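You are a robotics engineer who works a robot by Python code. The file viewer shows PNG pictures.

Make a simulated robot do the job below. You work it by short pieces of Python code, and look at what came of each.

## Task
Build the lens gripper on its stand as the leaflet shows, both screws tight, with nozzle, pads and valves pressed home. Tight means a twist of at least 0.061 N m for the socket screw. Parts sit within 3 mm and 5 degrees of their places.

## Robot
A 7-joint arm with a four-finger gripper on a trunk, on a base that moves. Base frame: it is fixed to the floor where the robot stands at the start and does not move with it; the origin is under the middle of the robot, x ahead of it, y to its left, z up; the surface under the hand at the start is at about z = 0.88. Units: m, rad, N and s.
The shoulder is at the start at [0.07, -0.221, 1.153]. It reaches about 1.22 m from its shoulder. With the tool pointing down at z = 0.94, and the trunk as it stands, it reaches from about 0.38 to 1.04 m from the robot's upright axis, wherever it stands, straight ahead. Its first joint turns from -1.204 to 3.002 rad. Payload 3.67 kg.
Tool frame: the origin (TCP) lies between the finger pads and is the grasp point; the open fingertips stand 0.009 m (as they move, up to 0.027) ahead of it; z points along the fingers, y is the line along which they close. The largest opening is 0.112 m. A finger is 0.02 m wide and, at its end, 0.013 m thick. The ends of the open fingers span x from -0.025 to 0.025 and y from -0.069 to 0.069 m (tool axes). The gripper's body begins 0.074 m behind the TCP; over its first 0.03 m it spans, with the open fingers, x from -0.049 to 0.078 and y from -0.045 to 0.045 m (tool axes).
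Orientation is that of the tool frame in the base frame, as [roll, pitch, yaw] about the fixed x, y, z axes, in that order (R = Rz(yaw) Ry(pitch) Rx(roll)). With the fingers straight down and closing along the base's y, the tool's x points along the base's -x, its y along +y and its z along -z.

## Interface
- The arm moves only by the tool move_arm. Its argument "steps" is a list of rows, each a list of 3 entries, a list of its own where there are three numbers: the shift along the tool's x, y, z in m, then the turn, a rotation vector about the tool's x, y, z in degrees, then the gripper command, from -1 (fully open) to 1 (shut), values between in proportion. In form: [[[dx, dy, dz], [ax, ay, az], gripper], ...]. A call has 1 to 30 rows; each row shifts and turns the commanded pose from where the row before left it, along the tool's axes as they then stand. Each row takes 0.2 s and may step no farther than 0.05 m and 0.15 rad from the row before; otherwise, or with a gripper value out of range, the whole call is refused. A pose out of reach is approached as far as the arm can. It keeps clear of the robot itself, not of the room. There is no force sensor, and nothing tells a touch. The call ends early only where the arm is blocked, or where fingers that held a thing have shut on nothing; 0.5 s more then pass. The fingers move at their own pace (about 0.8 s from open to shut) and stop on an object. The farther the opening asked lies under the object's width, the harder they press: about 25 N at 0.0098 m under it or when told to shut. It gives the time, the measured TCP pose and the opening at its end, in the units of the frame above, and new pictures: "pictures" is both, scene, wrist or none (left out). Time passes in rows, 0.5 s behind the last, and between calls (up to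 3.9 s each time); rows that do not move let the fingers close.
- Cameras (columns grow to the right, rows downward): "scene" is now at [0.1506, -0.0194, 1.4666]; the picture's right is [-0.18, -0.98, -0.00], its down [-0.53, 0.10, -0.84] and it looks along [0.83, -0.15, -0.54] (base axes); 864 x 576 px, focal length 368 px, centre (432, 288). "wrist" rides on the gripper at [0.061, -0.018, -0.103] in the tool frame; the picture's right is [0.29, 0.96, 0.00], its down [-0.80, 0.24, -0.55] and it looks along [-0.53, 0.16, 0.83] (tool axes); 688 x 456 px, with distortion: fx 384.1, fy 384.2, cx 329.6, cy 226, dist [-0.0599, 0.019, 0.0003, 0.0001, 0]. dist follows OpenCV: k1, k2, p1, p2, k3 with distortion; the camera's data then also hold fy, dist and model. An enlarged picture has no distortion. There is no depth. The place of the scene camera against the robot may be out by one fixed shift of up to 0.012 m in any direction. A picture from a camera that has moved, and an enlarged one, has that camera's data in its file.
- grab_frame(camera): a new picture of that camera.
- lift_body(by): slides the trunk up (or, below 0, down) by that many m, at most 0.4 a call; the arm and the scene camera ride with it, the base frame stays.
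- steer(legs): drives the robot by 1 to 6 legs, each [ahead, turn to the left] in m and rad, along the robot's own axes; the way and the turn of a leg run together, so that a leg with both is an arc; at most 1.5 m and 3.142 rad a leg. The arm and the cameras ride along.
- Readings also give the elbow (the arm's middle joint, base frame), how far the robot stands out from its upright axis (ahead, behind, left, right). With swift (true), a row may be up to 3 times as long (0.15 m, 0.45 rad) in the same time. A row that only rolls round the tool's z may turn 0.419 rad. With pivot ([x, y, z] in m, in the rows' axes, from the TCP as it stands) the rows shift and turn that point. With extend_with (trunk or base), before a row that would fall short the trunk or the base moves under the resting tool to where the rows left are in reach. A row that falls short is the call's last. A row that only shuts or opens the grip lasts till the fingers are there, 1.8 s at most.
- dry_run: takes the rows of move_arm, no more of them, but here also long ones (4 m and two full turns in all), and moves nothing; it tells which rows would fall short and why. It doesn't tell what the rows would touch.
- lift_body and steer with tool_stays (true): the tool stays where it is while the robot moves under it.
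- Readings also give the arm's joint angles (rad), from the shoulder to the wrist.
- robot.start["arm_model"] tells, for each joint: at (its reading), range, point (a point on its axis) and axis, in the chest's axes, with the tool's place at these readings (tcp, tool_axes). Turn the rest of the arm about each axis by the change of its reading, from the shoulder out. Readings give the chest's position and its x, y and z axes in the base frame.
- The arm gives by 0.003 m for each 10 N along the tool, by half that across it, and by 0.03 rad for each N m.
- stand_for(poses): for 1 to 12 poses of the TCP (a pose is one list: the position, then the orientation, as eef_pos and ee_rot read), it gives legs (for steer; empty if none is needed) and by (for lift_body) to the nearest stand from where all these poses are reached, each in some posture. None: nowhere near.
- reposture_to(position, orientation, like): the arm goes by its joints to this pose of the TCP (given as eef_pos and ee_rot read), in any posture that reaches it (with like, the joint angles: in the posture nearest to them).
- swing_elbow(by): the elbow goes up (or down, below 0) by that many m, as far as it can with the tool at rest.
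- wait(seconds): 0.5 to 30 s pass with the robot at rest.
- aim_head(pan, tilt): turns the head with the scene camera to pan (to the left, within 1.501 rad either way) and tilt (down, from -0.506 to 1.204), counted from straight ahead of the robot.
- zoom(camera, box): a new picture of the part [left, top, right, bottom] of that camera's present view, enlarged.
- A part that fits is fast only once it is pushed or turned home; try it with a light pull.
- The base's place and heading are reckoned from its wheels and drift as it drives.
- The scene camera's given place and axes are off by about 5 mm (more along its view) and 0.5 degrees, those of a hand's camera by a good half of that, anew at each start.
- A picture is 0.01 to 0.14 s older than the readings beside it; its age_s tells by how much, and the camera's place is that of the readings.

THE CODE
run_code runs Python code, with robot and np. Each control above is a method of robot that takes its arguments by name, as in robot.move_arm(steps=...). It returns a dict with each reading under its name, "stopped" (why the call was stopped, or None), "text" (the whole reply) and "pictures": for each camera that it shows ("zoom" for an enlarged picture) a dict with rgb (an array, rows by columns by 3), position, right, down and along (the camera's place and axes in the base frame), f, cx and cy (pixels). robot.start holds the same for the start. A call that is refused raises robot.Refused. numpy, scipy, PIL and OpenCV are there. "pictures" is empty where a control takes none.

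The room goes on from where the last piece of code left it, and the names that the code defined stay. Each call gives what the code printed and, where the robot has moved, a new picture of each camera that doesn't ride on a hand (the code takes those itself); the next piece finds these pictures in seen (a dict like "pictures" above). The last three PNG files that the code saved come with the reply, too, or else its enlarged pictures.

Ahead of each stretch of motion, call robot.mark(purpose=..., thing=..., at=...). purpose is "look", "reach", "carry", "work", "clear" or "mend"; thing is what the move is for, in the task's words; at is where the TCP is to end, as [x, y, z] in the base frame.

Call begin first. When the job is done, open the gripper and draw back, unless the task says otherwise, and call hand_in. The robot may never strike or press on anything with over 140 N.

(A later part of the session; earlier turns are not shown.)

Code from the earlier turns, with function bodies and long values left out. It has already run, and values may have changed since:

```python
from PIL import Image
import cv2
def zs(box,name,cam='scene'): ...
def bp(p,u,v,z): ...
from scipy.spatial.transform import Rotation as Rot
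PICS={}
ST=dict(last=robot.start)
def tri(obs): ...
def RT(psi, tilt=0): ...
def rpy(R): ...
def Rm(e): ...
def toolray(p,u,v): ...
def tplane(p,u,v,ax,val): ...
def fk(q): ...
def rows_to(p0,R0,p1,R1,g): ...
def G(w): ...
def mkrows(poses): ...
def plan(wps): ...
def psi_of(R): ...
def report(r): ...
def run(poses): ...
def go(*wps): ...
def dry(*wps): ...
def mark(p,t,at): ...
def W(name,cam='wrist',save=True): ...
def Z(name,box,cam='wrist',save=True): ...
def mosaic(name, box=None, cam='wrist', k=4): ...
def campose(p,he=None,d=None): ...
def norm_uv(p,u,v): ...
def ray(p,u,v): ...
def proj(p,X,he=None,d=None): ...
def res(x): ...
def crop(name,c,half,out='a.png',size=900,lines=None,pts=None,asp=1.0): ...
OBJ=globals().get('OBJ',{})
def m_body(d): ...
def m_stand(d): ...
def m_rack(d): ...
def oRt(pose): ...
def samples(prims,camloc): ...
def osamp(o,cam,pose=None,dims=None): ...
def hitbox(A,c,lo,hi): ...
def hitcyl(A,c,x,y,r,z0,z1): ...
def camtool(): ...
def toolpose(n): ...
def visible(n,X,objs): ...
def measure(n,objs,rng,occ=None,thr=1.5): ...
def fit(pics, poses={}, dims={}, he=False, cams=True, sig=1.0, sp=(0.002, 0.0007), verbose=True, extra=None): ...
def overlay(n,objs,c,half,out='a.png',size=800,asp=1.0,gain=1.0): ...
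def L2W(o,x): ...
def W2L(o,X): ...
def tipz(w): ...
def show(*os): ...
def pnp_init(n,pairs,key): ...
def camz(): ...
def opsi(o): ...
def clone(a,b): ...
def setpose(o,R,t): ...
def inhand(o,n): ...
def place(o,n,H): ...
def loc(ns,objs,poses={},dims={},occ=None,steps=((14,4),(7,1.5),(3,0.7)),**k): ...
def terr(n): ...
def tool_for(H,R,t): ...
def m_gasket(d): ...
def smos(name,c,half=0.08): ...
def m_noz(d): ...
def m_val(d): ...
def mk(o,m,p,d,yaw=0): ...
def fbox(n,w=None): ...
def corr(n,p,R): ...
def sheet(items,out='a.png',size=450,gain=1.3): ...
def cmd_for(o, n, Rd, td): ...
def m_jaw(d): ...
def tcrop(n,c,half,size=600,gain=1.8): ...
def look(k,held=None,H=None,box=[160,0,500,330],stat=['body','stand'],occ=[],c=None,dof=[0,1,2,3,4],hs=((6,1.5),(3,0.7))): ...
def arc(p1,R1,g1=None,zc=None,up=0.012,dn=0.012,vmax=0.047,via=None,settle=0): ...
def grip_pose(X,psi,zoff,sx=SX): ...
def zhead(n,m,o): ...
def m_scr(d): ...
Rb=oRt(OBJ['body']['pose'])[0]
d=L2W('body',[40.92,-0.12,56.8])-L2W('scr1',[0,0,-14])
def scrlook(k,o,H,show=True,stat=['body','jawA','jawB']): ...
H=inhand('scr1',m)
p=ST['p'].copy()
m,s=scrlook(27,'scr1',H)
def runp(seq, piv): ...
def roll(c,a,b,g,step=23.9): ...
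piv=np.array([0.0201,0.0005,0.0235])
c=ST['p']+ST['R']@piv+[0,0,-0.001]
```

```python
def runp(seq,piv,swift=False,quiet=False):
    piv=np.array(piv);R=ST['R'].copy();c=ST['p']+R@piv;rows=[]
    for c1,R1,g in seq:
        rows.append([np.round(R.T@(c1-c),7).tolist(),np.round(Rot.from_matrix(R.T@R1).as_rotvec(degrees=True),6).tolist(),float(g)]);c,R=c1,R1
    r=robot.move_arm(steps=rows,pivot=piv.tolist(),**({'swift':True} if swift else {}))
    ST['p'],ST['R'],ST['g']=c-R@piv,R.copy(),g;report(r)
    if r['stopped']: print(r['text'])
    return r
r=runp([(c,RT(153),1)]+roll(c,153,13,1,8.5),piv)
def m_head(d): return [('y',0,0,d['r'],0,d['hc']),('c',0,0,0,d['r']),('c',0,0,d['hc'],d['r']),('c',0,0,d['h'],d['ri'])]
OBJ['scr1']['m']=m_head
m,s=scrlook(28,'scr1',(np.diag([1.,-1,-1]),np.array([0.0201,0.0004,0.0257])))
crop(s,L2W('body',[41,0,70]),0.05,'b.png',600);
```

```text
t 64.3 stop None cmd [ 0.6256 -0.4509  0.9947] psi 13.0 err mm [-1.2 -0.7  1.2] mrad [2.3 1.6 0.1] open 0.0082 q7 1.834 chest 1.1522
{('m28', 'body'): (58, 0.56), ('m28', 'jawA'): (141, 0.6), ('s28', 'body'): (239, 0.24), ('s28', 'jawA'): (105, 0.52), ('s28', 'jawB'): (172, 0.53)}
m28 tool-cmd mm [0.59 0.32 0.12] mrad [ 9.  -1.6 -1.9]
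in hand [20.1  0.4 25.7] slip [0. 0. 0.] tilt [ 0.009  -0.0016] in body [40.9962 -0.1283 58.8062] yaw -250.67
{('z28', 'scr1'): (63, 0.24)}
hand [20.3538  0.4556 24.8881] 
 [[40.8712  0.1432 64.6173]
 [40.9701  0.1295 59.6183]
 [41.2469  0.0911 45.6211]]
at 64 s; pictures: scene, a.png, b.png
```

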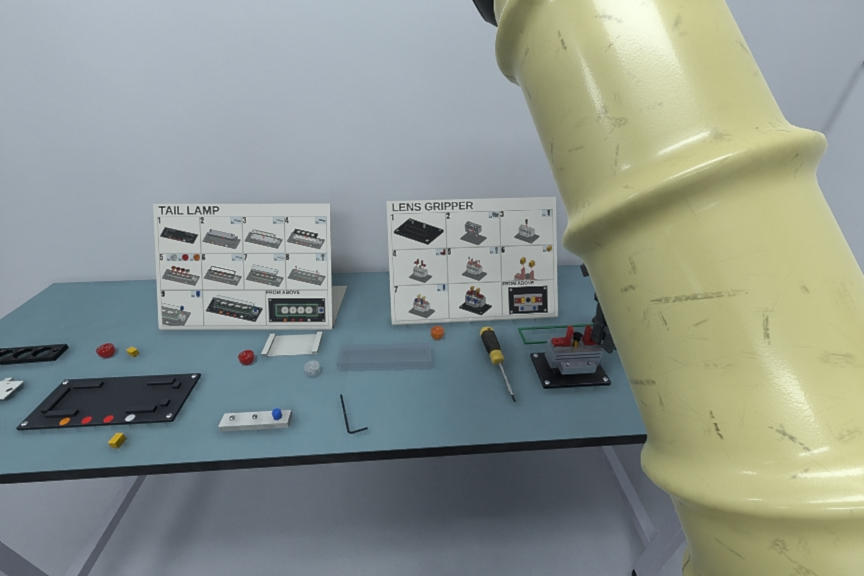

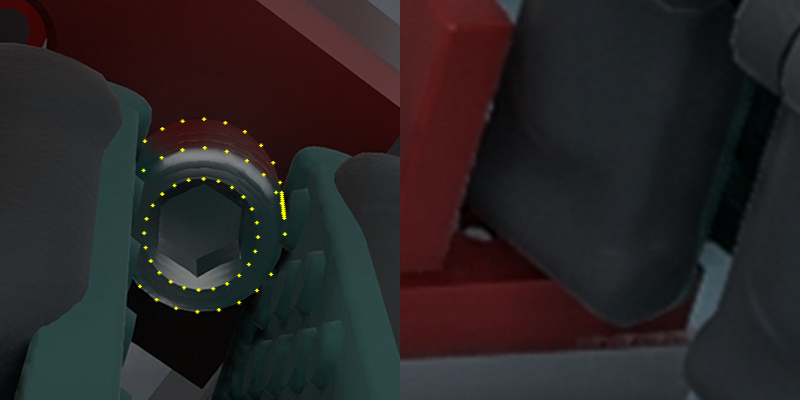

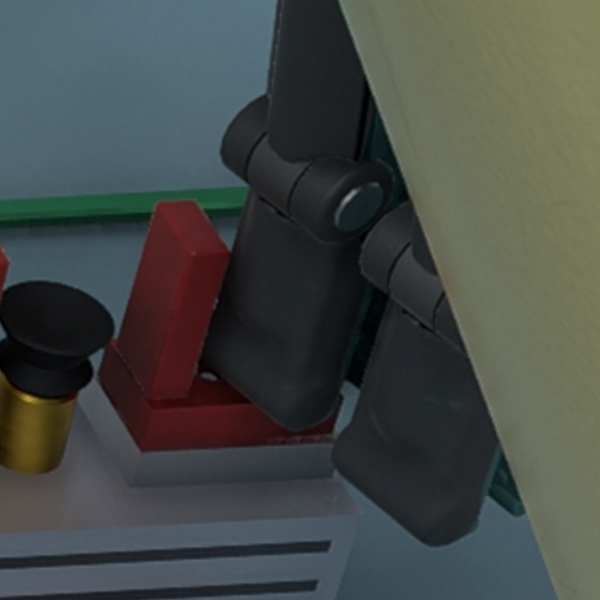

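```python
out=Rb@np.array([0.0012,0,0]);c=ST['p']+ST['R']@piv;GO=G(0.013)
c2=c+out+[0,0,0.001]
r=runp([(c,RT(13),GO),(c2,RT(13),GO)]+roll(c2,13,153,GO,20)+[(c2-out,RT(153),GO)],piv,swift=True)
def hexang(n,o):
    # hex socket's corner angle (world, mod 60) from its rim
    p=PICS[n];best=[];c=OBJ[o]['pose'][:3];I=cv2.GaussianBlur(np.sqrt(p['rgb'].astype(np.float32).mean(2)+5),(0,0),0.8)
    for a in np.arange(0,60,0.5):
        sc=0
        for z in (4.55,4.7,4.85):
          for af in (2.0,2.06,2.12):
            k=np.radians(a+30+60*np.arange(6));N=np.c_[np.cos(k),np.sin(k),0*k];T=np.c_[-np.sin(k),np.cos(k),0*k];t=np.linspace(-1.05,1.05,15)
            def S(rr):
                X=c+1e-3*(N[:,None]*rr+T[:,None]*t[None,:,None]+[0,0,z]);uv=proj(p,X).astype(np.float32);return cv2.remap(I,uv[...,0],uv[...,1],cv2.INTER_LINEAR)
            sc=max(sc,np.sqrt(np.abs(S(af+0.06)-S(af-0.06))).mean())
        best.append(sc)
    best=np.array(best);return np.arange(0,60,0.5)[best.argmax()],round(float(best.max()/np.median(best)),2)
def freelook(k,o,jaw,show=True):
    m,s,z='m%d'%k,'s%d'%k,'z%d'%k
    mosaic(m,[240,20,560,230],k=4);smos(s,L2W('stand',[0,0,60]))['tool']=m
    loc([m,s],['body','jawA','jawB','stand'],poses={'body':[0,1,5],'jawA':[0,1,5],'jawB':[0,1,5]},occ=['noz',o]);terr(m)
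    OBJ[o]['pose'][3:5]=0;OBJ[o]['pose'][:2]=L2W('body',[41 if jaw=='jawA' else -41,0,58])[:2];zhead(z,m,o)
    loc([z,s],[o],poses={o:[0,1,2]},cams=False,occ=['jawA','jawB','body'],steps=((10,3),(5,1),(2,0.7)))
    print('in body',W2L('body',OBJ[o]['pose'][:3]),'hand',inhand(o,m)[1]*1e3,'hex',hexang(z,o),'jaw',W2L('body',L2W(jaw,[12,0,8])))
    c=OBJ[o]['pose'][:3]
    if show: sheet([(z,c+[0,0,0.002],0.012,[o]),(s,c,0.02,[o])],size=400,gain=1.2)
    return m,s
m,s=freelook(29,'scr1','jawA');print(hexang('z28','scr1'))
```

```text
t 66.9 stop None cmd [ 0.6629 -0.4564  0.9957] psi 153.0 err mm [1.3 1.8 2.7] mrad [ 1.4 -3.   0.6] open 0.0134 q7 0.147 chest 1.1522
{('m29', 'body'): (117, 0.15), ('m29', 'jawA'): (81, 0.78), ('m29', 'jawB'): (58, 0.8), ('m29', 'stand'): (16, 0.39), ('s29', 'body'): (265, 0.21), ('s29', 'jawA'): (162, 0.79), ('s29', 'jawB'): (185, 0.44), ('s29', 'stand'): (150, 0.43)}
m29 tool-cmd mm [0.36 1.01 1.8 ] mrad [ 3.5 -2.3  3.5]
{('z29', 'scr1'): (76, 0.47), ('s29', 'scr1'): (85, 0.36)}
in body [41.0538  0.0432 58.4977] hand [19.5947  0.419  28.6174] hex (np.float64(24.0), 1.5) jaw [40.635  -0.3569 56.0939]
(np.float64(57.5), 1.04)
at 67 s; pictures: scene, a.png
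```

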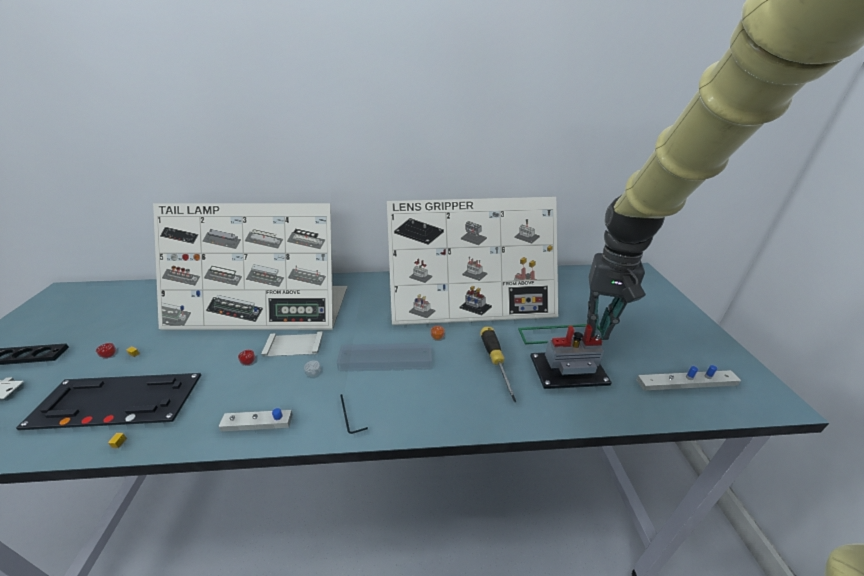

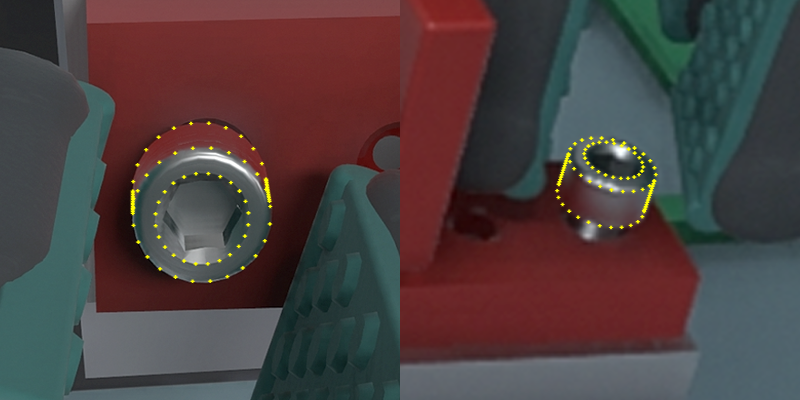

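```python
c=ST['p']+ST['R']@piv+[0,0,-0.0024]
def stroke(c,a,b,step=16,dz=-0.0003,swift=True):
    seq=roll(c,a,b,1,step);n=len(seq);seq=[(q[0]+[0,0,dz*(i+1)/n],q[1],1) for i,q in enumerate(seq)]
    pre=[(c,RT(a),ST['g'])] if np.linalg.norm(c-ST['p']-ST['R']@piv)>1e-5 else []
    return runp(pre+[(c,RT(a),1)]+seq,piv,swift=swift)
def back(c,b,a):
    c1=ST['p']+ST['R']@piv;c2=c+out+[0,0,0.0003]
    return runp([(c1,RT(b),GO),(c2,RT(b),GO)]+roll(c2,b,a,GO,20)+[(c,RT(a),GO)],piv,swift=True)
r=stroke(c,153,-7,dz=0);print(r['joint angles'],r['elbow'])
if not r['stopped']:
    back(c,-7,173)
    m,s=freelook(30,'scr1','jawA')
```

```text
t 69.8 stop None cmd [ 0.6254 -0.4439  0.9933] psi 353.0 err mm [0.4 1.1 1.9] mrad [-1.7 -0.8 -1.8] open 0.0071 q7 2.182 chest 1.1526
[2.426, -0.229, -0.688, 2.004, 0.831, -0.834, 2.182] [0.4286, -0.1262, 1.5226]
t 72.9 stop None cmd [ 0.6651 -0.4498  0.9933] psi 173.0 err mm [ 1.4 -0.2  1. ] mrad [-0.2  3.   5.6] open 0.0119 q7 0.03 chest 1.1538
{('m30', 'body'): (191, 0.25), ('m30', 'jawA'): (33, 0.12), ('m30', 'jawB'): (84, 0.62), ('m30', 'stand'): (36, 0.58), ('s30', 'body'): (264, 0.27), ('s30', 'jawA'): (124, 1.31), ('s30', 'jawB'): (177, 0.53), ('s30', 'stand'): (147, 0.41)}
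m30 tool-cmd mm [ 1.72 -0.37  1.83] mrad [0.1 4.  4.7]
{('z30', 'scr1'): (80, 0.45), ('s30', 'scr1'): (56, 0.76)}
in body [41.0237 -0.1168 58.7989] hand [21.4787  1.5284 26.0343] hex (np.float64(54.5), 1.67) jaw [40.2572  0.1631 56.0925]
at 73 s; pictures: scene, a.png
```

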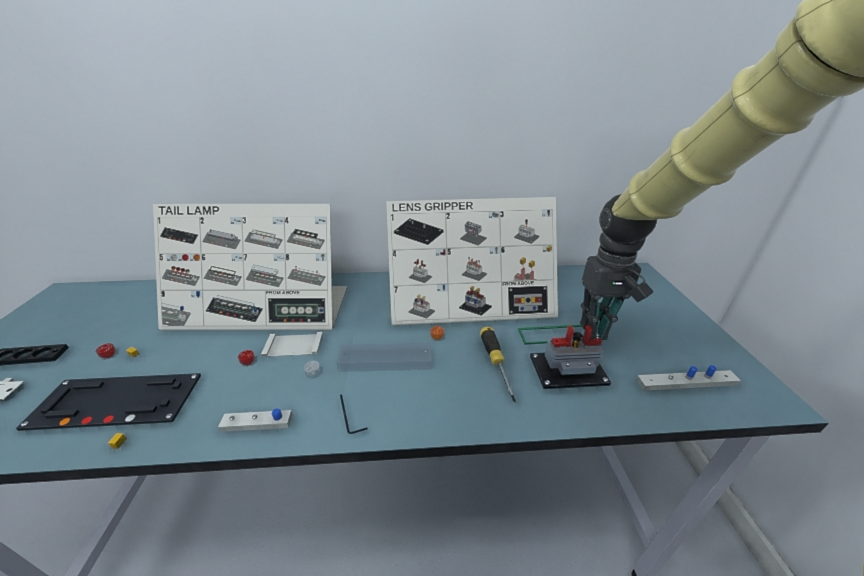

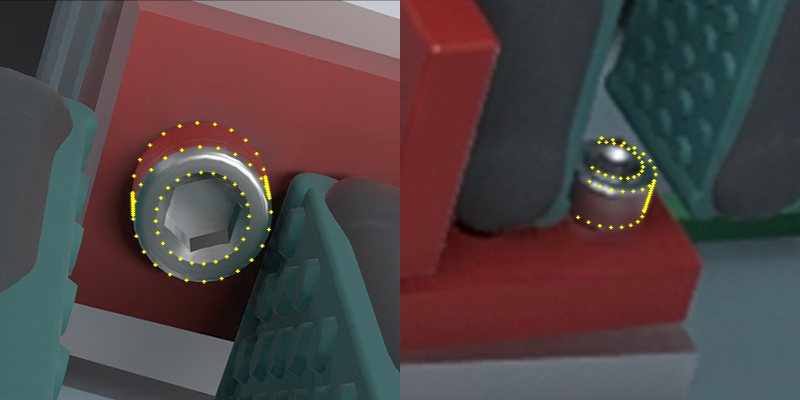

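```python
OBJ['jawA']['pose'][:]=[*L2W('body',[28.85,-0.1,48.05]),0,0,OBJ['body']['pose'][5]]
def cmp(ss,x=41,half=0.011,size=500):
    ims=[]
    for s_ in ss:
        loc([s_],['body'],occ=['jawA','jawB','noz'],steps=((4,1),(2,0.6)))
        L=[L2W('body',np.c_[x+4.06*np.cos(a),4.06*np.sin(a),z+0*a]) for a in [np.linspace(0,2*np.pi,50)] for z in (58.5,)]
        ims.append(crop(s_,L2W('body',[x,0,59]),half,None,size,pts=np.vstack(L)[::5]))
    Image.fromarray(np.hstack(ims)).save('a.png')
cmp(['s29','s30'])
Image.fromarray(np.hstack([tcrop(n,[0.02,0,0.023],0.014,450,1.2) for n in('z28','z29','z30')])).save('b.png')
```

```text
{('s29', 'body'): (259, 0.19)}
{('s30', 'body'): (261, 0.17)}
at 73 s; pictures: a.png, b.png
```

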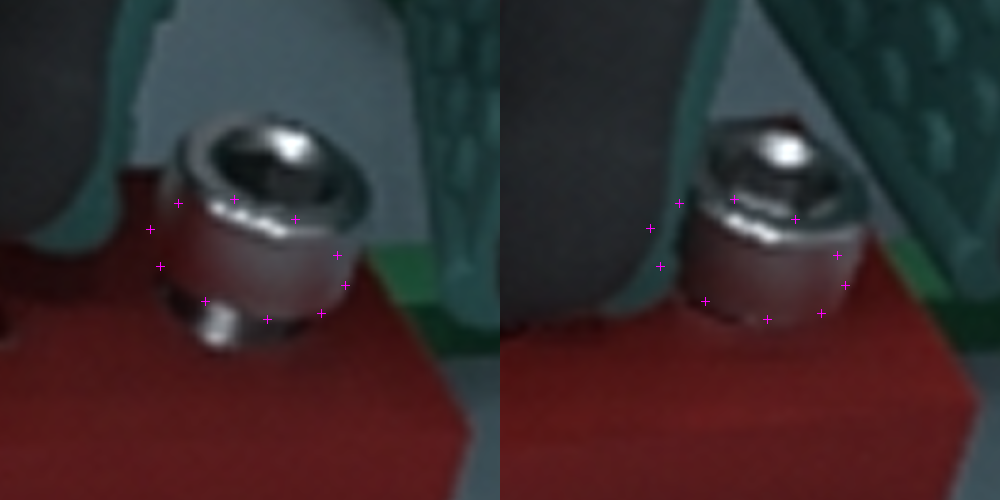

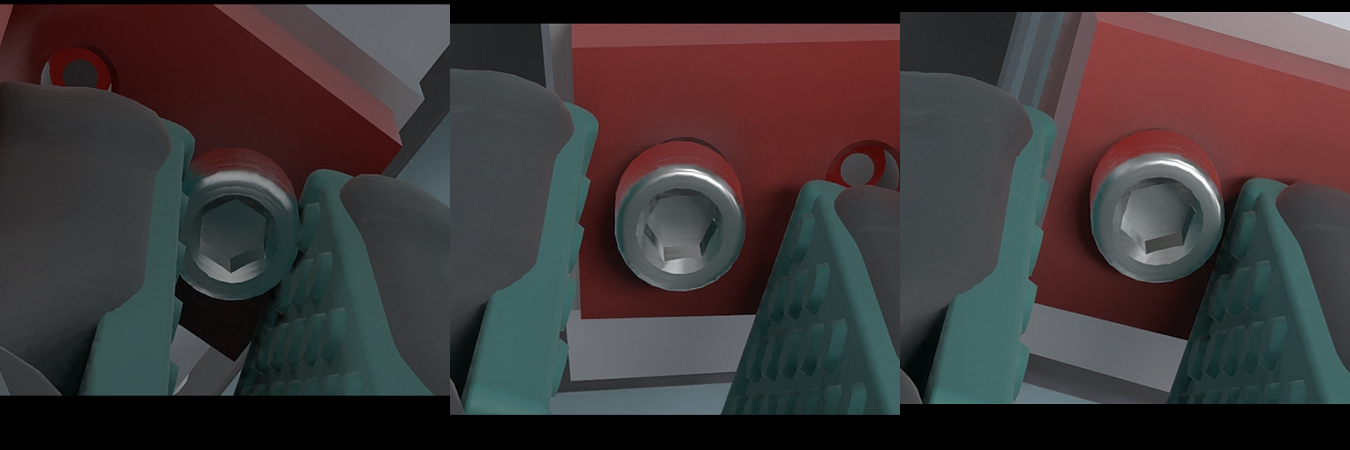

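```python
clone('jawA','jt')
R_,t_=oRt(OBJ['jt']['pose']);D=Rot.from_rotvec(R_[:,1]*-0.055).as_matrix();e_=L2W('jt',[-14,0,0]);setpose('jt',D@R_,e_+D@(t_-e_))
loc(['m30','s30'],['body','jawB','stand'],occ=['noz','jt','scr1'],steps=((5,1),(3,0.7)));terr('m30')
loc(['m30','s30'],['jt'],poses={'jt':range(6)},cams=False,occ=['noz','scr1'],steps=((8,2),(4,1),(2,0.7)));print(W2L('body',L2W('jt',[[-14,0,0],[19,0,0],[-7,0,39]])))
print([np.round(W2L('body',b[:4]),1) for b in fbox('m30')][3])
sheet([('s30',L2W('body',[30,0,72]),0.035,['jt']),('m30',L2W('body',[25,0,72]),0.025,['jt'])],size=650,gain=1.5)
```

```text
{('m30', 'body'): (191, 0.24), ('m30', 'jawB'): (80, 0.55), ('m30', 'stand'): (35, 0.39), ('s30', 'body'): (265, 0.25), ('s30', 'jawB'): (176, 0.6), ('s30', 'stand'): (149, 0.39)}
m30 tool-cmd mm [ 1.73 -0.38  1.82] mrad [0.2 4.1 4.8]
{('m30', 'jt'): (85, 0.27), ('s30', 'jt'): (125, 0.31)}
[[15.0966 -0.2149 48.8228]
 [48.0119  0.3457 51.1173]
 [19.4162 -2.6802 88.1326]]
[[36.6 16.3 57.7]
 [36.6 -3.7 57.8]
 [23.6 -3.7 57.8]
 [23.6 16.3 57.7]]
at 73 s; pictures: a.png
```

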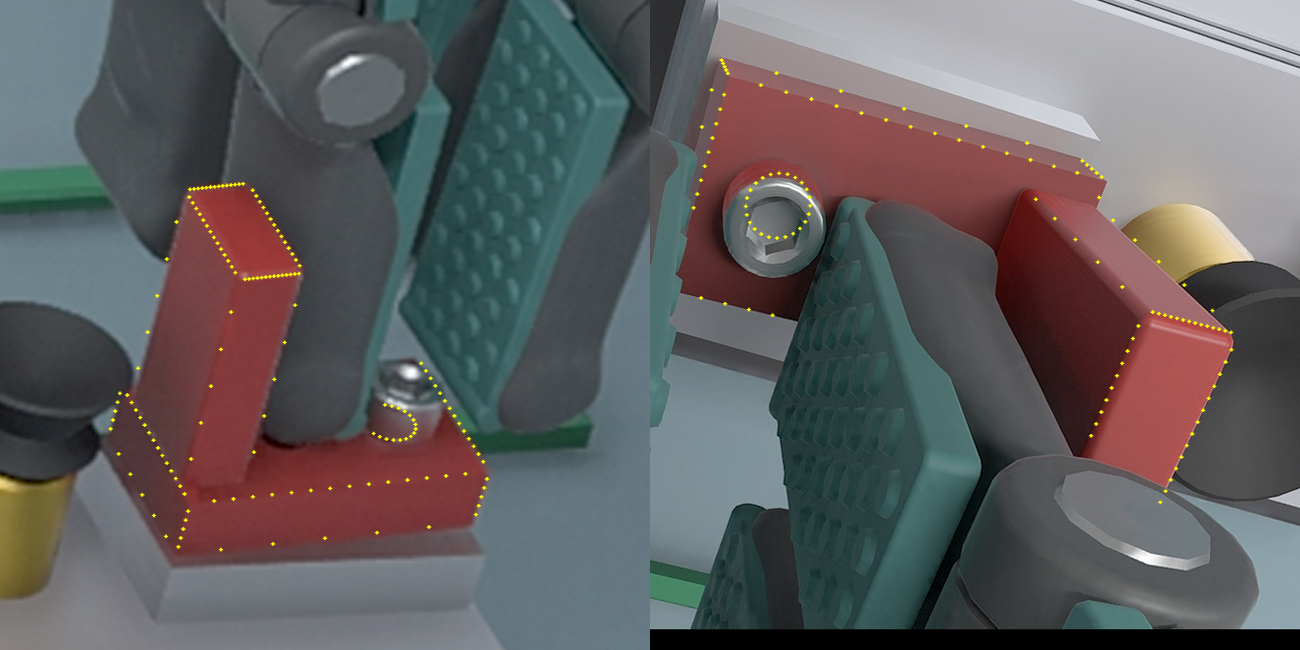

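```python
for k in (26,27,28,29):
    m,s='m%d'%k,'s%d'%k
    loc([m,s],['body','stand'],poses={'body':[0,1,5]},occ=['noz','jawA','jawB'],steps=((5,1),(3,0.7)))
    clone('jawA','jt');loc([m,s],['jt'],poses={'jt':range(6)},cams=False,occ=['noz'],steps=((20,5),(8,2),(4,1),(2,0.7)))
    Rt,tt=toolpose(m);C=L2W('jt',[[-7,7,39.5],[-7,-7,39.5]])
    print(k,PICS[m]['open'],np.round(W2L('body',L2W('jt',[[-14,0,0],[19,0,0],[-7,0,39]])),1).tolist(),'corners in tool',np.round((C-tt)@Rt*1e3,1).tolist())
```

```text
{('m26', 'body'): (119, 0.13), ('m26', 'stand'): (14, 0.29), ('s26', 'body'): (263, 0.2), ('s26', 'stand'): (150, 0.47)}
{('m26', 'jt'): (112, 0.59), ('s26', 'jt'): (164, 0.68)}
26 0.0083 [[14.9, -0.4, 48.0], [47.9, -0.3, 48.0], [21.9, 0.7, 87.0]] corners in tool [[18.9, 21.0, 6.9], [32.0, 16.1, 6.5]]
{('m27', 'body'): (114, 0.15), ('m27', 'stand'): (14, 0.32), ('s27', 'body'): (258, 0.21), ('s27', 'stand'): (150, 0.43)}
{('m27', 'jt'): (107, 0.6), ('s27', 'jt'): (171, 0.63)}
27 0.0083 [[14.8, -0.4, 48.0], [47.8, -0.1, 48.0], [21.8, 0.7, 87.0]] corners in tool [[19.5, 21.0, -0.6], [32.6, 16.0, -1.0]]
{('m28', 'body'): (61, 0.35), ('m28', 'stand'): (42, 0.67), ('s28', 'body'): (239, 0.29), ('s28', 'stand'): (149, 0.49)}
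{('m28', 'jt'): (149, 0.33), ('s28', 'jt'): (100, 0.47)}
28 0.0082 [[14.8, -0.3, 48.2], [47.8, 0.1, 48.4], [21.6, -0.1, 87.3]] corners in tool [[33.2, -15.6, -3.4], [19.9, -20.2, -3.4]]
{('m29', 'body'): (117, 0.17), ('m29', 'stand'): (16, 0.53), ('s29', 'body'): (267, 0.2), ('s29', 'stand'): (150, 0.44)}
{('m29', 'jt'): (94, 0.44), ('s29', 'jt'): (169, 0.46)}
29 0.0134 [[15.0, 0.5, 48.0], [47.9, -1.0, 49.0], [20.7, 0.7, 87.2]] corners in tool [[19.3, 21.9, -0.4], [32.6, 17.6, -0.6]]
at 73 s; pictures: none, as the robot has not moved
```

```python
mark('mend','jaw',c-RT(140)@piv) if False else None
c=ST['p']+ST['R']@piv
mark('mend','jaw',c-RT(140)@piv)
r=runp(roll(c,173,140,GO,8.5),piv)
def freelook(k,o,jaw,show=True):
    m,s,z='m%d'%k,'s%d'%k,'z%d'%k
    mosaic(m,[240,20,560,230],k=4);smos(s,L2W('stand',[0,0,60]))['tool']=m
    loc([m,s],['body','stand'],poses={'body':[0,1,5]},occ=['noz',o,'jawA','jawB']);terr(m)
    sg=1 if jaw=='jawA' else -1
    OBJ[jaw]['pose'][:]=[*L2W('body',[29*sg,0,48.05]),0,0,OBJ['body']['pose'][5]+(0 if sg>0 else np.pi)]
    loc([m,s],[jaw],poses={jaw:range(6)},cams=False,occ=['noz',o],steps=((14,4),(6,1.5),(2,0.7)))
    OBJ[o]['pose'][3:5]=0;OBJ[o]['pose'][:2]=L2W('body',[41*sg,0,58])[:2];zhead(z,m,o)
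    loc([z,s],[o],poses={o:[0,1,2]},cams=False,occ=['jawA','jawB','body'],steps=((10,3),(5,1),(2,0.7)))
    print('in body',W2L('body',OBJ[o]['pose'][:3]),'hand',inhand(o,m)[1]*1e3,'hex',hexang(z,o),'jaw',np.round(W2L('body',L2W(jaw,[[19,0,0],[-7,0,39]])),1).tolist())
    c=OBJ[o]['pose'][:3]
    if show: sheet([(z,c+[0,0,0.002],0.012,[o]),(s,c,0.02,[o])],size=400,gain=1.2)
    return m,s
m,s=freelook(31,'scr1','jawA')
```

```text
t 74.4 stop None cmd [ 0.6603 -0.4601  0.9933] psi 140.0 err mm [0.9 1.1 0.6] mrad [ 4.   5.7 -0.5] open 0.0123 q7 0.396 chest 1.1532
{('m31', 'body'): (93, 0.15), ('m31', 'stand'): (20, 0.52), ('s31', 'body'): (258, 0.18), ('s31', 'stand'): (151, 0.44)}
m31 tool-cmd mm [-0.15  0.96  1.16] mrad [4.9 4.5 3.2]
{('m31', 'jawA'): (103, 0.49), ('s31', 'jawA'): (156, 0.61)}
{('z31', 'scr1'): (88, 0.62), ('s31', 'scr1'): (85, 0.36)}
in body [41.0523 -0.028  58.3814] hand [19.3602  0.6567 25.8304] hex (np.float64(55.0), 1.63) jaw [[47.8, -0.1, 47.9], [21.9, 0.7, 87.0]]
at 74 s; pictures: scene, a.png
```

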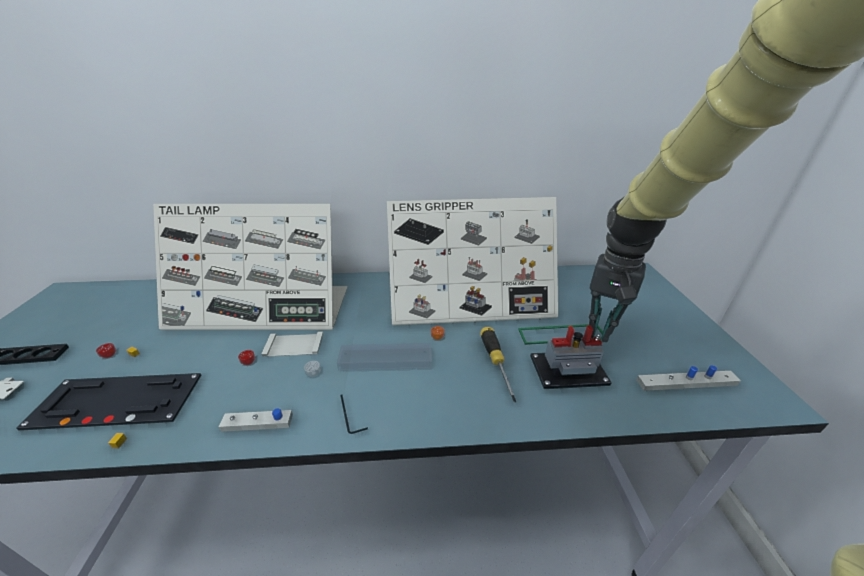

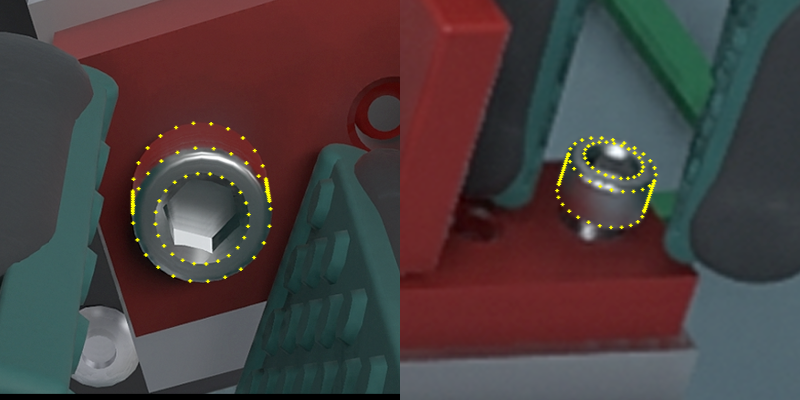

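```python
piv=np.array([0.0205,0.0004,0.0235])
c=L2W('body',[41,0,60.5])-[0.0004,0.0007,0.0012]
out=Rb@np.array([0.0003,0,0])
def back(c,b,a):
    c1=ST['p']+ST['R']@piv
    return runp([(c1,RT(b),GO)]+roll(c+out,b,a,GO,20)[:-1]+[(c,RT(a),GO)],piv,swift=True)
def quick(n,o):
    # screw head in the hand, from the wrist camera alone
    mosaic(n,[270,75,384,151],k=6);clone(o,'sq');place('sq',n,(np.diag([1.,-1,-1]),np.array([0.0205,0.0004,ST['p'][2]+0.0012-OBJ[o]['pose'][2]])))
    OBJ['sq']['pose'][3:5]=0
    loc([n],['sq'],poses={'sq':[0,1]},cams=False,steps=((20,6),(10,3),(5,1),(2,0.7)))
    h=hexang(n,'sq');print(n,'hand',inhand('sq',n)[1]*1e3,'hex',h);return h
r=stroke(c,140,26,step=14.5,dz=0);quick('q1','scr1')
back(c,26,140);quick('q2','scr1')
r=stroke(c,140,26,step=14.5,dz=0);quick('q3','scr1')
back(c,26,140)
m,s=freelook(32,'scr1','jawA',False)
Image.fromarray(np.hstack([tcrop(n,[0.02,0,0.023],0.009,300,1.6) for n in('q1','q2','q3','z32')])).save('a.png')
```

```text
t 77.0 stop None cmd [ 0.6266 -0.4554  0.9931] psi 26.0 err mm [-0.   0.1  0.5] mrad [-1.8  2.4 -8.8] open 0.0085 q7 1.721 chest 1.1532
{('q1', 'sq'): (60, 0.28)}
q1 hand [20.2672  0.4012 25.6193] hex (np.float64(3.5), 1.65)
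t 79.1 stop None cmd [ 0.6607 -0.4603  0.9931] psi 140.0 err mm [1.7 0.6 1.6] mrad [-0.7 -3.3  1.5] open 0.0131 q7 0.389 chest 1.1533
{('q2', 'sq'): (89, 0.52)}
q2 hand [21.1488 -0.0361 25.6181] hex (np.float64(2.5), 1.52)
t 81.5 stop None cmd [ 0.6266 -0.4554  0.9931] psi 26.0 err mm [0.4 0.7 1.1] mrad [ 3.3  3.8 -6.8] open 0.0072 q7 1.724 chest 1.1534
{('q3', 'sq'): (39, 0.29)}
q3 hand [20.6763  0.3609 25.6187] hex (np.float64(24.5), 1.79)
t 83.6 stop None cmd [ 0.6607 -0.4603  0.9931] psi 140.0 err mm [ 0.5 -0.6  1.1] mrad [2.4 1.9 5.5] open 0.0123 q7 0.382 chest 1.1535
{('m32', 'body'): (97, 0.25), ('m32', 'stand'): (28, 0.26), ('s32', 'body'): (262, 0.18), ('s32', 'stand'): (150, 0.4)}
m32 tool-cmd mm [-0.76 -0.06  2.04] mrad [3.6 0.  3.7]
{('m32', 'jawA'): (116, 0.4), ('s32', 'jawA'): (160, 0.45)}
{('z32', 'scr1'): (87, 0.6), ('s32', 'scr1'): (89, 0.65)}
in body [40.8752 -0.0716 58.0524] hand [19.6916  2.0162 26.8417] hex (np.float64(27.0), 1.47) jaw [[47.7, -1.2, 48.1], [21.7, 0.6, 87.1]]
at 84 s; pictures: scene, a.png
```

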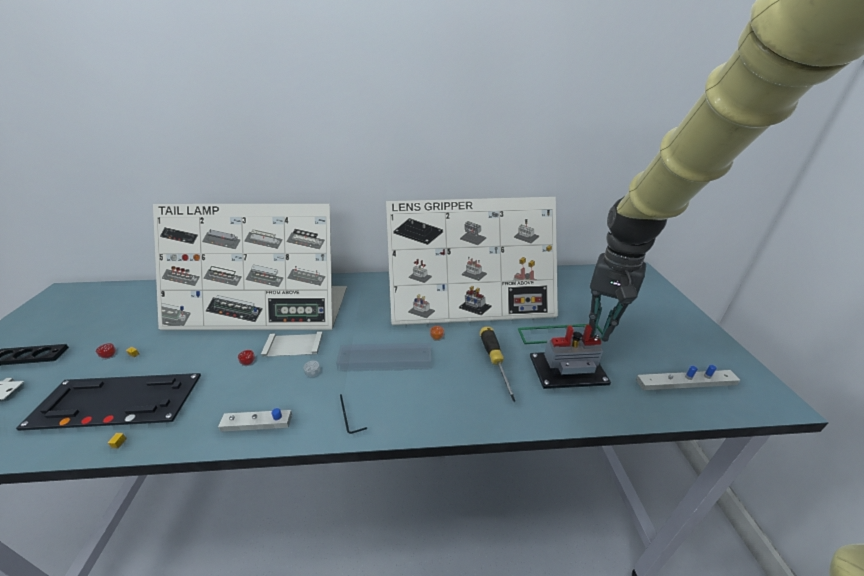

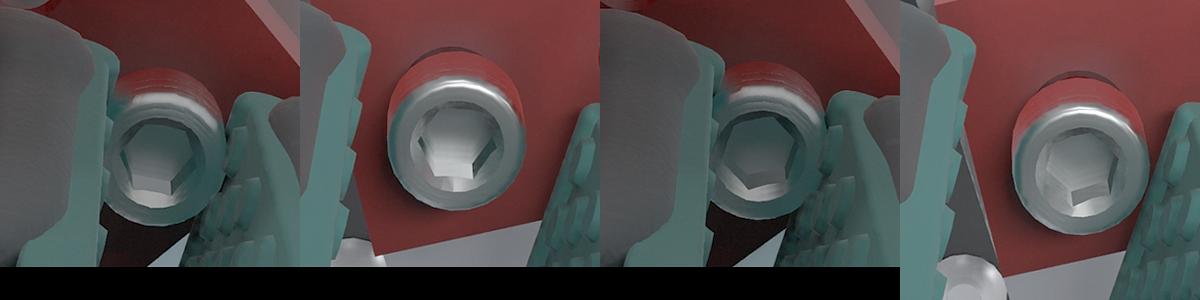

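```python
def eroll(c,a,b,g,n=9):
    w=np.minimum(np.minimum(np.arange(1,n+1),np.arange(n,0,-1))-0.3,2.5);f=np.cumsum(w)/w.sum()
    return [(c,RT(a+(b-a)*x),g) for x in f]
def stroke(c,a,b,n=9):
    c1=ST['p']+ST['R']@piv
    return runp([(c1,RT(a),1)]+eroll(c,a,b,1,n),piv,swift=True)
def back(c,b,a,n=8):
    c1=ST['p']+ST['R']@piv
    return runp([(c1,RT(b),GO)]+eroll(c,b,a,GO,n),piv,swift=True)
import io,contextlib
def qq(n,o):
    with contextlib.redirect_stdout(io.StringIO()): h=quick(n,o)
    return h[0],inhand('sq',n)[1]*1e3
hx=27.0
def cycles(o,c,a,b,N,dz):
    global hx
    for i in range(N):
        r=stroke(c,a,b);h,ph=qq('q1',o);lost=(h-(hx-(a-b))+30)%60-30
        print('   stroke lost',lost,ph)
        if r['stopped'] or abs(lost)>12: hx=h;return c,False
        c=c+[0,0,dz];r=back(c,b,a);hx,ph=qq('q2',o);print('   back turned',(hx-h+30)%60-30,ph)
        if r['stopped']: return c,False
    return c,True
c=c+Rb@[0.0003,0,0]
c,ok=cycles('scr1',c,140,27,4,-0.0001)
if ok: m,s=freelook(33,'scr1','jawA',False)
Image.fromarray(np.hstack([tcrop(n,[0.02,0,0.023],0.009,300,1.6) for n in('q1','q2')])).save('a.png')
```

```text
t 86.2 stop None cmd [ 0.6268 -0.4561  0.9931] psi 27.0 err mm [0.4 0.9 1.8] mrad [ 7.2  0.3 -0.2] open 0.0073 q7 1.709 chest 1.1528
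   stroke lost -5.5 [19.5761  0.273  25.9453]
t 88.7 stop None cmd [ 0.6607 -0.4606  0.993 ] psi 140.0 err mm [0.9 1.4 2.3] mrad [2.4 1.9 4.5] open 0.0124 q7 0.379 chest 1.1528
   back turned 0.0 [20.9773 -0.3139 25.8473]
t 91.3 stop None cmd [ 0.6268 -0.4561  0.993 ] psi 27.0 err mm [ 0.3 -0.3  1.1] mrad [ 2.3 -3.3 -7.2] open 0.0074 q7 1.705 chest 1.1532
   stroke lost -7.5 [21.1328  0.2763 25.8479]
t 94.2 stop None cmd [ 0.6607 -0.4606  0.9929] psi 140.0 err mm [1.2 1.7 0.8] mrad [ 1.9 -0.3  0.5] open 0.0123 q7 0.389 chest 1.1529
   back turned -0.5 [20.4674  0.4506 25.7464]
t 96.8 stop None cmd [ 0.6268 -0.4561  0.9929] psi 27.0 err mm [0.  1.6 0.1] mrad [-1.4 -0.7  0.8] open 0.0073 q7 1.696 chest 1.1529
   stroke lost -5.0 [20.7939  0.3627 25.7464]
t 99.2 stop None cmd [ 0.6607 -0.4606  0.9928] psi 140.0 err mm [1.9 1.3 1.7] mrad [0.1 2.6 5.5] open 0.0124 q7 0.379 chest 1.1528
   back turned -2.5 [21.3802  0.7503 25.649 ]
t 101.8 stop None cmd [ 0.6268 -0.4561  0.9928] psi 27.0 err mm [ 1.5 -0.  -0. ] mrad [ 1.4  5.2 -3.2] open 0.0072 q7 1.705 chest 1.1524
   stroke lost -5.5 [20.4064  0.2693 25.6472]
t 104.3 stop None cmd [ 0.6607 -0.4606  0.9927] psi 140.0 err mm [1.1 1.5 2.3] mrad [-1.2  1.   6.5] open 0.0124 q7 0.372 chest 1.1524
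   back turned -1.0 [20.857   0.1598 25.5466]
{('m33', 'body'): (90, 0.18), ('m33', 'stand'): (21, 0.62), ('s33', 'body'): (259, 0.2), ('s33', 'stand'): (150, 0.38)}
m33 tool-cmd mm [0.74 1.04 2.1 ] mrad [2.1 0.2 5.7]
{('m33', 'jawA'): (106, 0.34), ('s33', 'jawA'): (155, 0.39)}
{('z33', 'scr1'): (86, 0.41), ('s33', 'scr1'): (79, 0.55)}
in body [40.9691 -0.1103 57.0536] hand [20.2383  0.3396 27.4775] hex (np.float64(28.0), 1.46) jaw [[48.0, -1.2, 48.0], [22.0, 0.3, 87.0]]
at 104 s; pictures: scene, a.png
```

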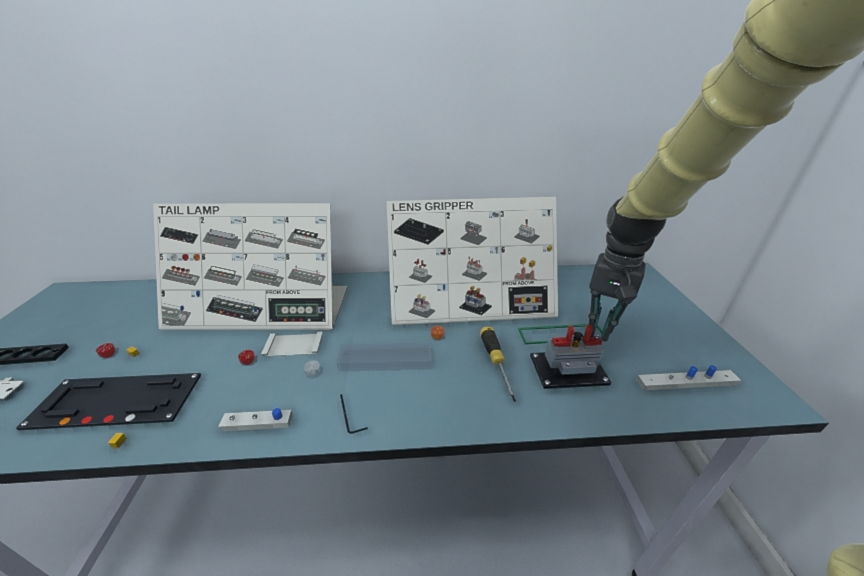

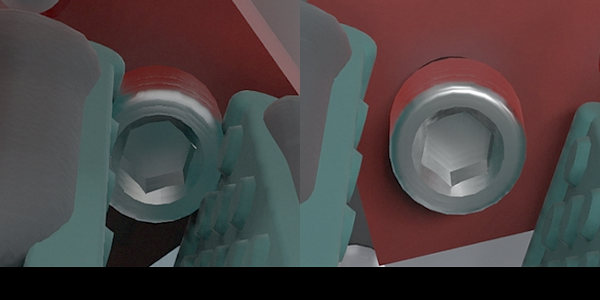

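```python
def jawyaw(ns,jaw,occ):
    OBJ[jaw]['pose'][3:5]=0;OBJ[jaw]['pose'][2]=OBJ['body']['pose'][2]+0.048
    loc(ns,[jaw],poses={jaw:[0,1,5]},cams=False,occ=occ,steps=((4,1),(2,0.7)))
    print(jaw,'yaw %.2f'%((opsi(jaw)-opsi('body')+90)%180-90),np.round(W2L('body',L2W(jaw,[[0,0,0],[12,0,0]])),2).tolist())
jawyaw(['m33','s33'],'jawA',['noz','scr1']);jawyaw(['s33'],'jawB',['noz'])
sheet([('m33',L2W('body',[33,0,58]),0.025,['jawA','body'])],size=600,gain=1.3)
```

```text
{('m33', 'jawA'): (109, 0.33), ('s33', 'jawA'): (148, 0.41)}
jawA yaw -2.54 [[29.1, -0.28, 48.07], [41.09, -0.81, 48.1]]
{('s33', 'jawB'): (177, 0.3)}
jawB yaw -0.83 [[-28.85, 0.02, 47.93], [-40.85, 0.19, 47.9]]
at 104 s; pictures: a.png
```

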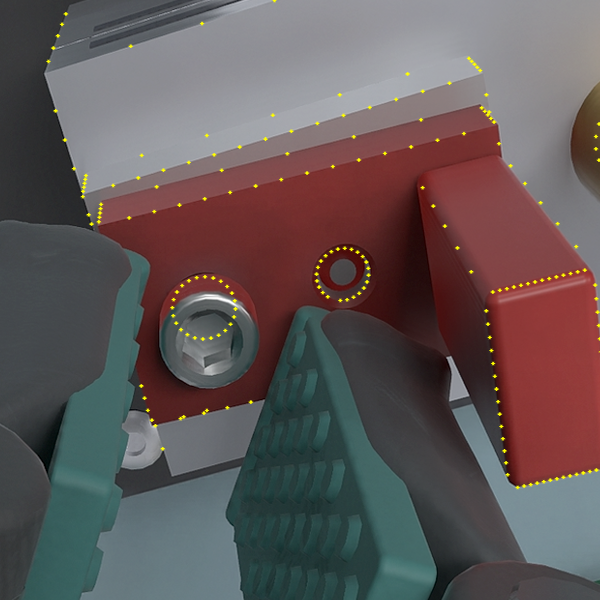

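```python
ZE=0.0008
def eroll(c,a,b,g,n=9):
    w=np.minimum(np.minimum(np.arange(1,n+1),np.arange(n,0,-1))-0.3,2.5);f=np.cumsum(w)/w.sum()
    return [(c+[0,0,ZE*(x if b<a else 1-x)],RT(a+(b-a)*x),g) for x in f]
hx=28.0
c,ok=cycles('scr1',c,140,28,3,0.0)
if ok: m,s=freelook(34,'scr1','jawA',True);jawyaw([m,s],'jawA',['noz','scr1'])
```

```text
t 106.9 stop None cmd [ 0.6269 -0.4564  0.9935] psi 28.0 err mm [0.4 1.9 1.2] mrad [ 1.4  0.7 -1.7] open 0.0072 q7 1.684 chest 1.1529
   stroke lost -7.5 [20.5369  0.4449 27.3453]
t 109.6 stop None cmd [ 0.6607 -0.4606  0.9927] psi 140.0 err mm [-0.2  1.8  1.5] mrad [0.1 2.6 2.5] open 0.0125 q7 0.365 chest 1.1529
   back turned 1.0 [20.5653  0.5305 26.5453]
t 112.4 stop None cmd [ 0.6269 -0.4564  0.9935] psi 28.0 err mm [ 0.2 -0.   1.1] mrad [ 0.5  0.3 -5.7] open 0.0073 q7 1.684 chest 1.1524
   stroke lost -8.0 [20.2835  0.4374 27.3453]
t 114.9 stop None cmd [ 0.6607 -0.4606  0.9927] psi 140.0 err mm [1.1 1.5 1.2] mrad [-1.6  5.2  2.5] open 0.0123 q7 0.382 chest 1.153
   back turned -1.5 [20.108  -0.2305 26.5455]
t 117.8 stop None cmd [ 0.6269 -0.4564  0.9935] psi 28.0 err mm [0.1 1.3 0.6] mrad [-0.6  2.  -3.7] open 0.0071 q7 1.681 chest 1.153
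   stroke lost -8.0 [19.9357  0.3439 27.3459]
t 120.4 stop None cmd [ 0.6607 -0.4606  0.9927] psi 140.0 err mm [0.7 0.1 0.9] mrad [-1.3  2.4  1.5] open 0.0124 q7 0.36 chest 1.153
   back turned 1.5 [20.868   0.4942 26.5462]
{('m34', 'body'): (90, 0.17), ('m34', 'stand'): (23, 0.75), ('s34', 'body'): (257, 0.18), ('s34', 'stand'): (150, 0.34)}
m34 tool-cmd mm [0.19 0.61 1.78] mrad [1.4 2.6 2.6]
{('m34', 'jawA'): (121, 0.38), ('s34', 'jawA'): (149, 0.48)}
{('z34', 'scr1'): (80, 0.38), ('s34', 'scr1'): (80, 0.59)}
in body [41.029  -0.0558 56.0939] hand [20.3435  0.6303 28.1451] hex (np.float64(29.5), 1.56) jaw [[48.0, -0.5, 48.0], [22.0, 0.2, 87.0]]
{('m34', 'jawA'): (114, 0.59), ('s34', 'jawA'): (143, 0.43)}
jawA yaw -0.77 [[29.1, -0.19, 48.07], [41.1, -0.35, 48.1]]
at 120 s; pictures: scene, a.png
```

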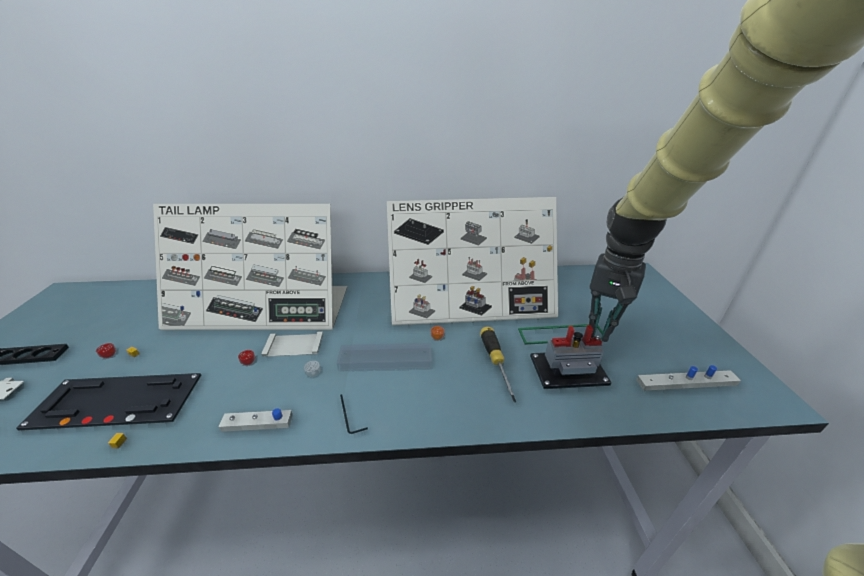

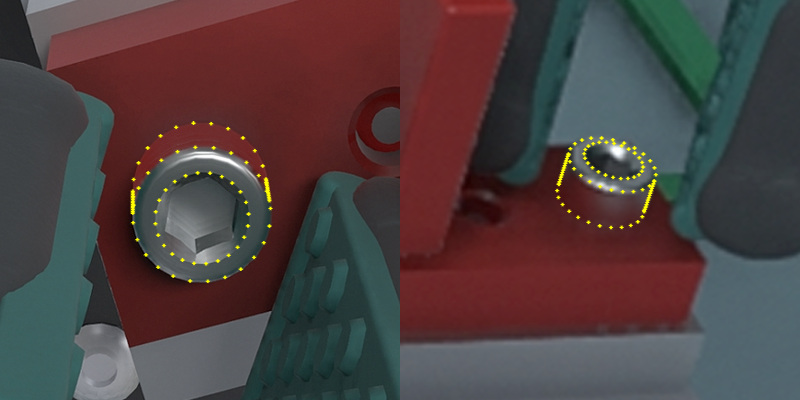

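```python
def tighten(o,c,a,ends,h0):
    first=True
    for b in ends:
        cur=psi_of(ST['R']);cur=a+(cur-a+180)%360-180
        cc=c+[0,0,ZE*(a-b)/112]
        r=runp(([(ST['p']+ST['R']@piv,RT(cur),1)] if ST['g']<1 else [])+roll(cc,cur,b,1,8.5),piv)
        n='t%d'%round(b);h,ph=qq(n,o);lost=(h-(h0-(a-b))+15)%60-15
        print('   hex',h,'lost',lost,ph)
        if r['stopped'] or lost>5: break
    return n
n=tighten('scr1',c,140,[106,72,38],29.5)
Image.fromarray(np.hstack([tcrop(k,[0.02,0,0.023],0.009,350,1.6) for k in('q1',n)])).save('a.png')
```

```text
t 122.2 stop None cmd [ 0.6505 -0.4669  0.993 ] psi 106.0 err mm [2.1 0.2 1.4] mrad [ 5.1 -3.3 -1.1] open 0.0071 q7 0.752 chest 1.1524
   hex 46.0 lost -9.5 [21.0685  0.3222 27.7495]
t 123.4 stop None cmd [ 0.6385 -0.4665  0.9932] psi 72.0 err mm [ 1.2 -0.7  1.7] mrad [ 5.9 -1.3  2.4] open 0.0071 q7 1.134 chest 1.1524
   hex 11.5 lost -10.0 [20.9687  0.3685 27.9941]
t 124.8 stop stopped in row 4: the held thing left the tool; the commanded pose is now the measured one cmd [ 0.6288 -0.4594  0.9935] psi 38.0 err mm [2.4 0.9 2.3] mrad [ 3.2 -5.1  1.8] open 0.0 q7 1.548 chest 1.1524
clock: 124.8
eef_pos: [0.6312, -0.4585, 0.9958]
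ee_rot: [3.141, -0.006, 0.665]
opening: 0.0
joint angles: [2.503, -0.089, -0.583, 1.979, 0.62, -0.742, 1.548]
elbow: [0.4036, -0.1948, 1.5542]
joints allow a turn about the tool's z of: [1.396, -5.934]
trunk travel left (down, up): [-0.6, 0.24]
robot x, y, heading: [0.0019, 0.0006, 0.002]
stands out: [0.697, 0.28, 0.3, 0.53]
chest position: [0.0006, -0.0011, 1.1524]
chest axes: [[1.0, 0.0001, 0.0], [-0.0001, 1.0, 0.0005], [0.0, -0.0005, 1.0]]
head pan, tilt: [-0.185, 0.572]
stopped in row 4: the held thing left the tool; the commanded pose is now the measured one
   hex 49.5 lost 2.0 [19.3518  0.3989 28.2264]
at 125 s; pictures: scene, a.png
```

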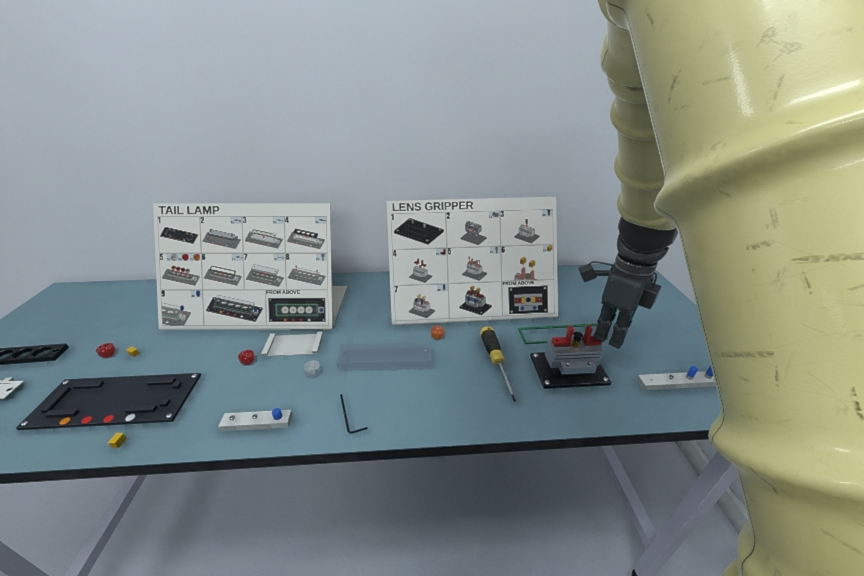

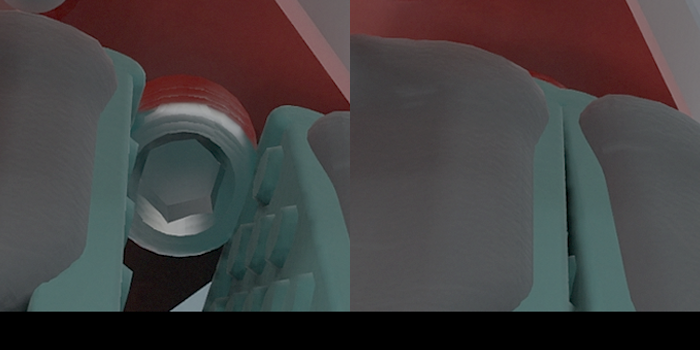

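```python
r=ST['last'];ST['p']=np.array(r['eef_pos']);ST['R']=Rm(r['ee_rot'])
m,s=look(35,stat=['body','stand','jawA'],occ=['noz','jawB'],box=[160,0,560,240])
print([np.round(W2L('body',b[:4]),1) for b in fbox(m)][3])
sheet([(m,L2W('body',[41,0,59]),0.015),(s,L2W('body',[41,0,62]),0.025)],size=600,gain=1.7)
```

```text
{('m35', 'body'): (101, 0.27), ('m35', 'stand'): (47, 0.31), ('m35', 'jawA'): (122, 0.61), ('s35', 'body'): (247, 0.17), ('s35', 'stand'): (151, 0.39), ('s35', 'jawA'): (126, 0.41)}
m35 tool-cmd mm [-0.66 -0.01  0.11] mrad [ 3.5  1.6 -0.9]
[[51.1 -9.9 58.6]
 [37.   4.2 58.7]
 [46.2 13.4 58.7]
 [60.3 -0.7 58.6]]
at 125 s; pictures: a.png
```

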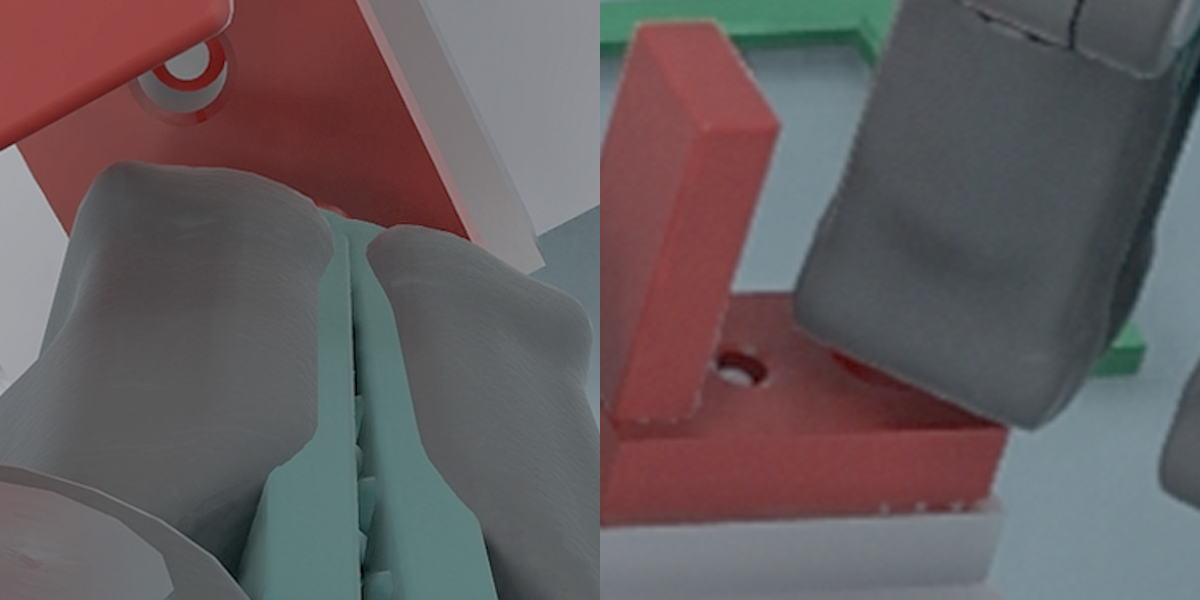

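```python
ims=[]
for k in (29,31,6):
    m,s='m%d'%k,'s%d'%k;Rt,tt=toolpose(m);w=PICS[m]['open']*500
    L=[(np.array([[5,-w+0.35,z],[25,-w+0.35,z]])*1e-3)@Rt.T+tt for z in (23,25,27)]+[(np.array([[25,-w+0.35,10],[25,-w+0.35,27]])*1e-3)@Rt.T+tt]
    ims.append(crop(s,tt+Rt@[0.016,-w*1e-3,0.023],0.014,None,450,lines=L))
Image.fromarray((255*(np.hstack(ims)/255.)**0.7).astype(np.uint8)).save('a.png')
```

```text
at 125 s; pictures: a.png
```

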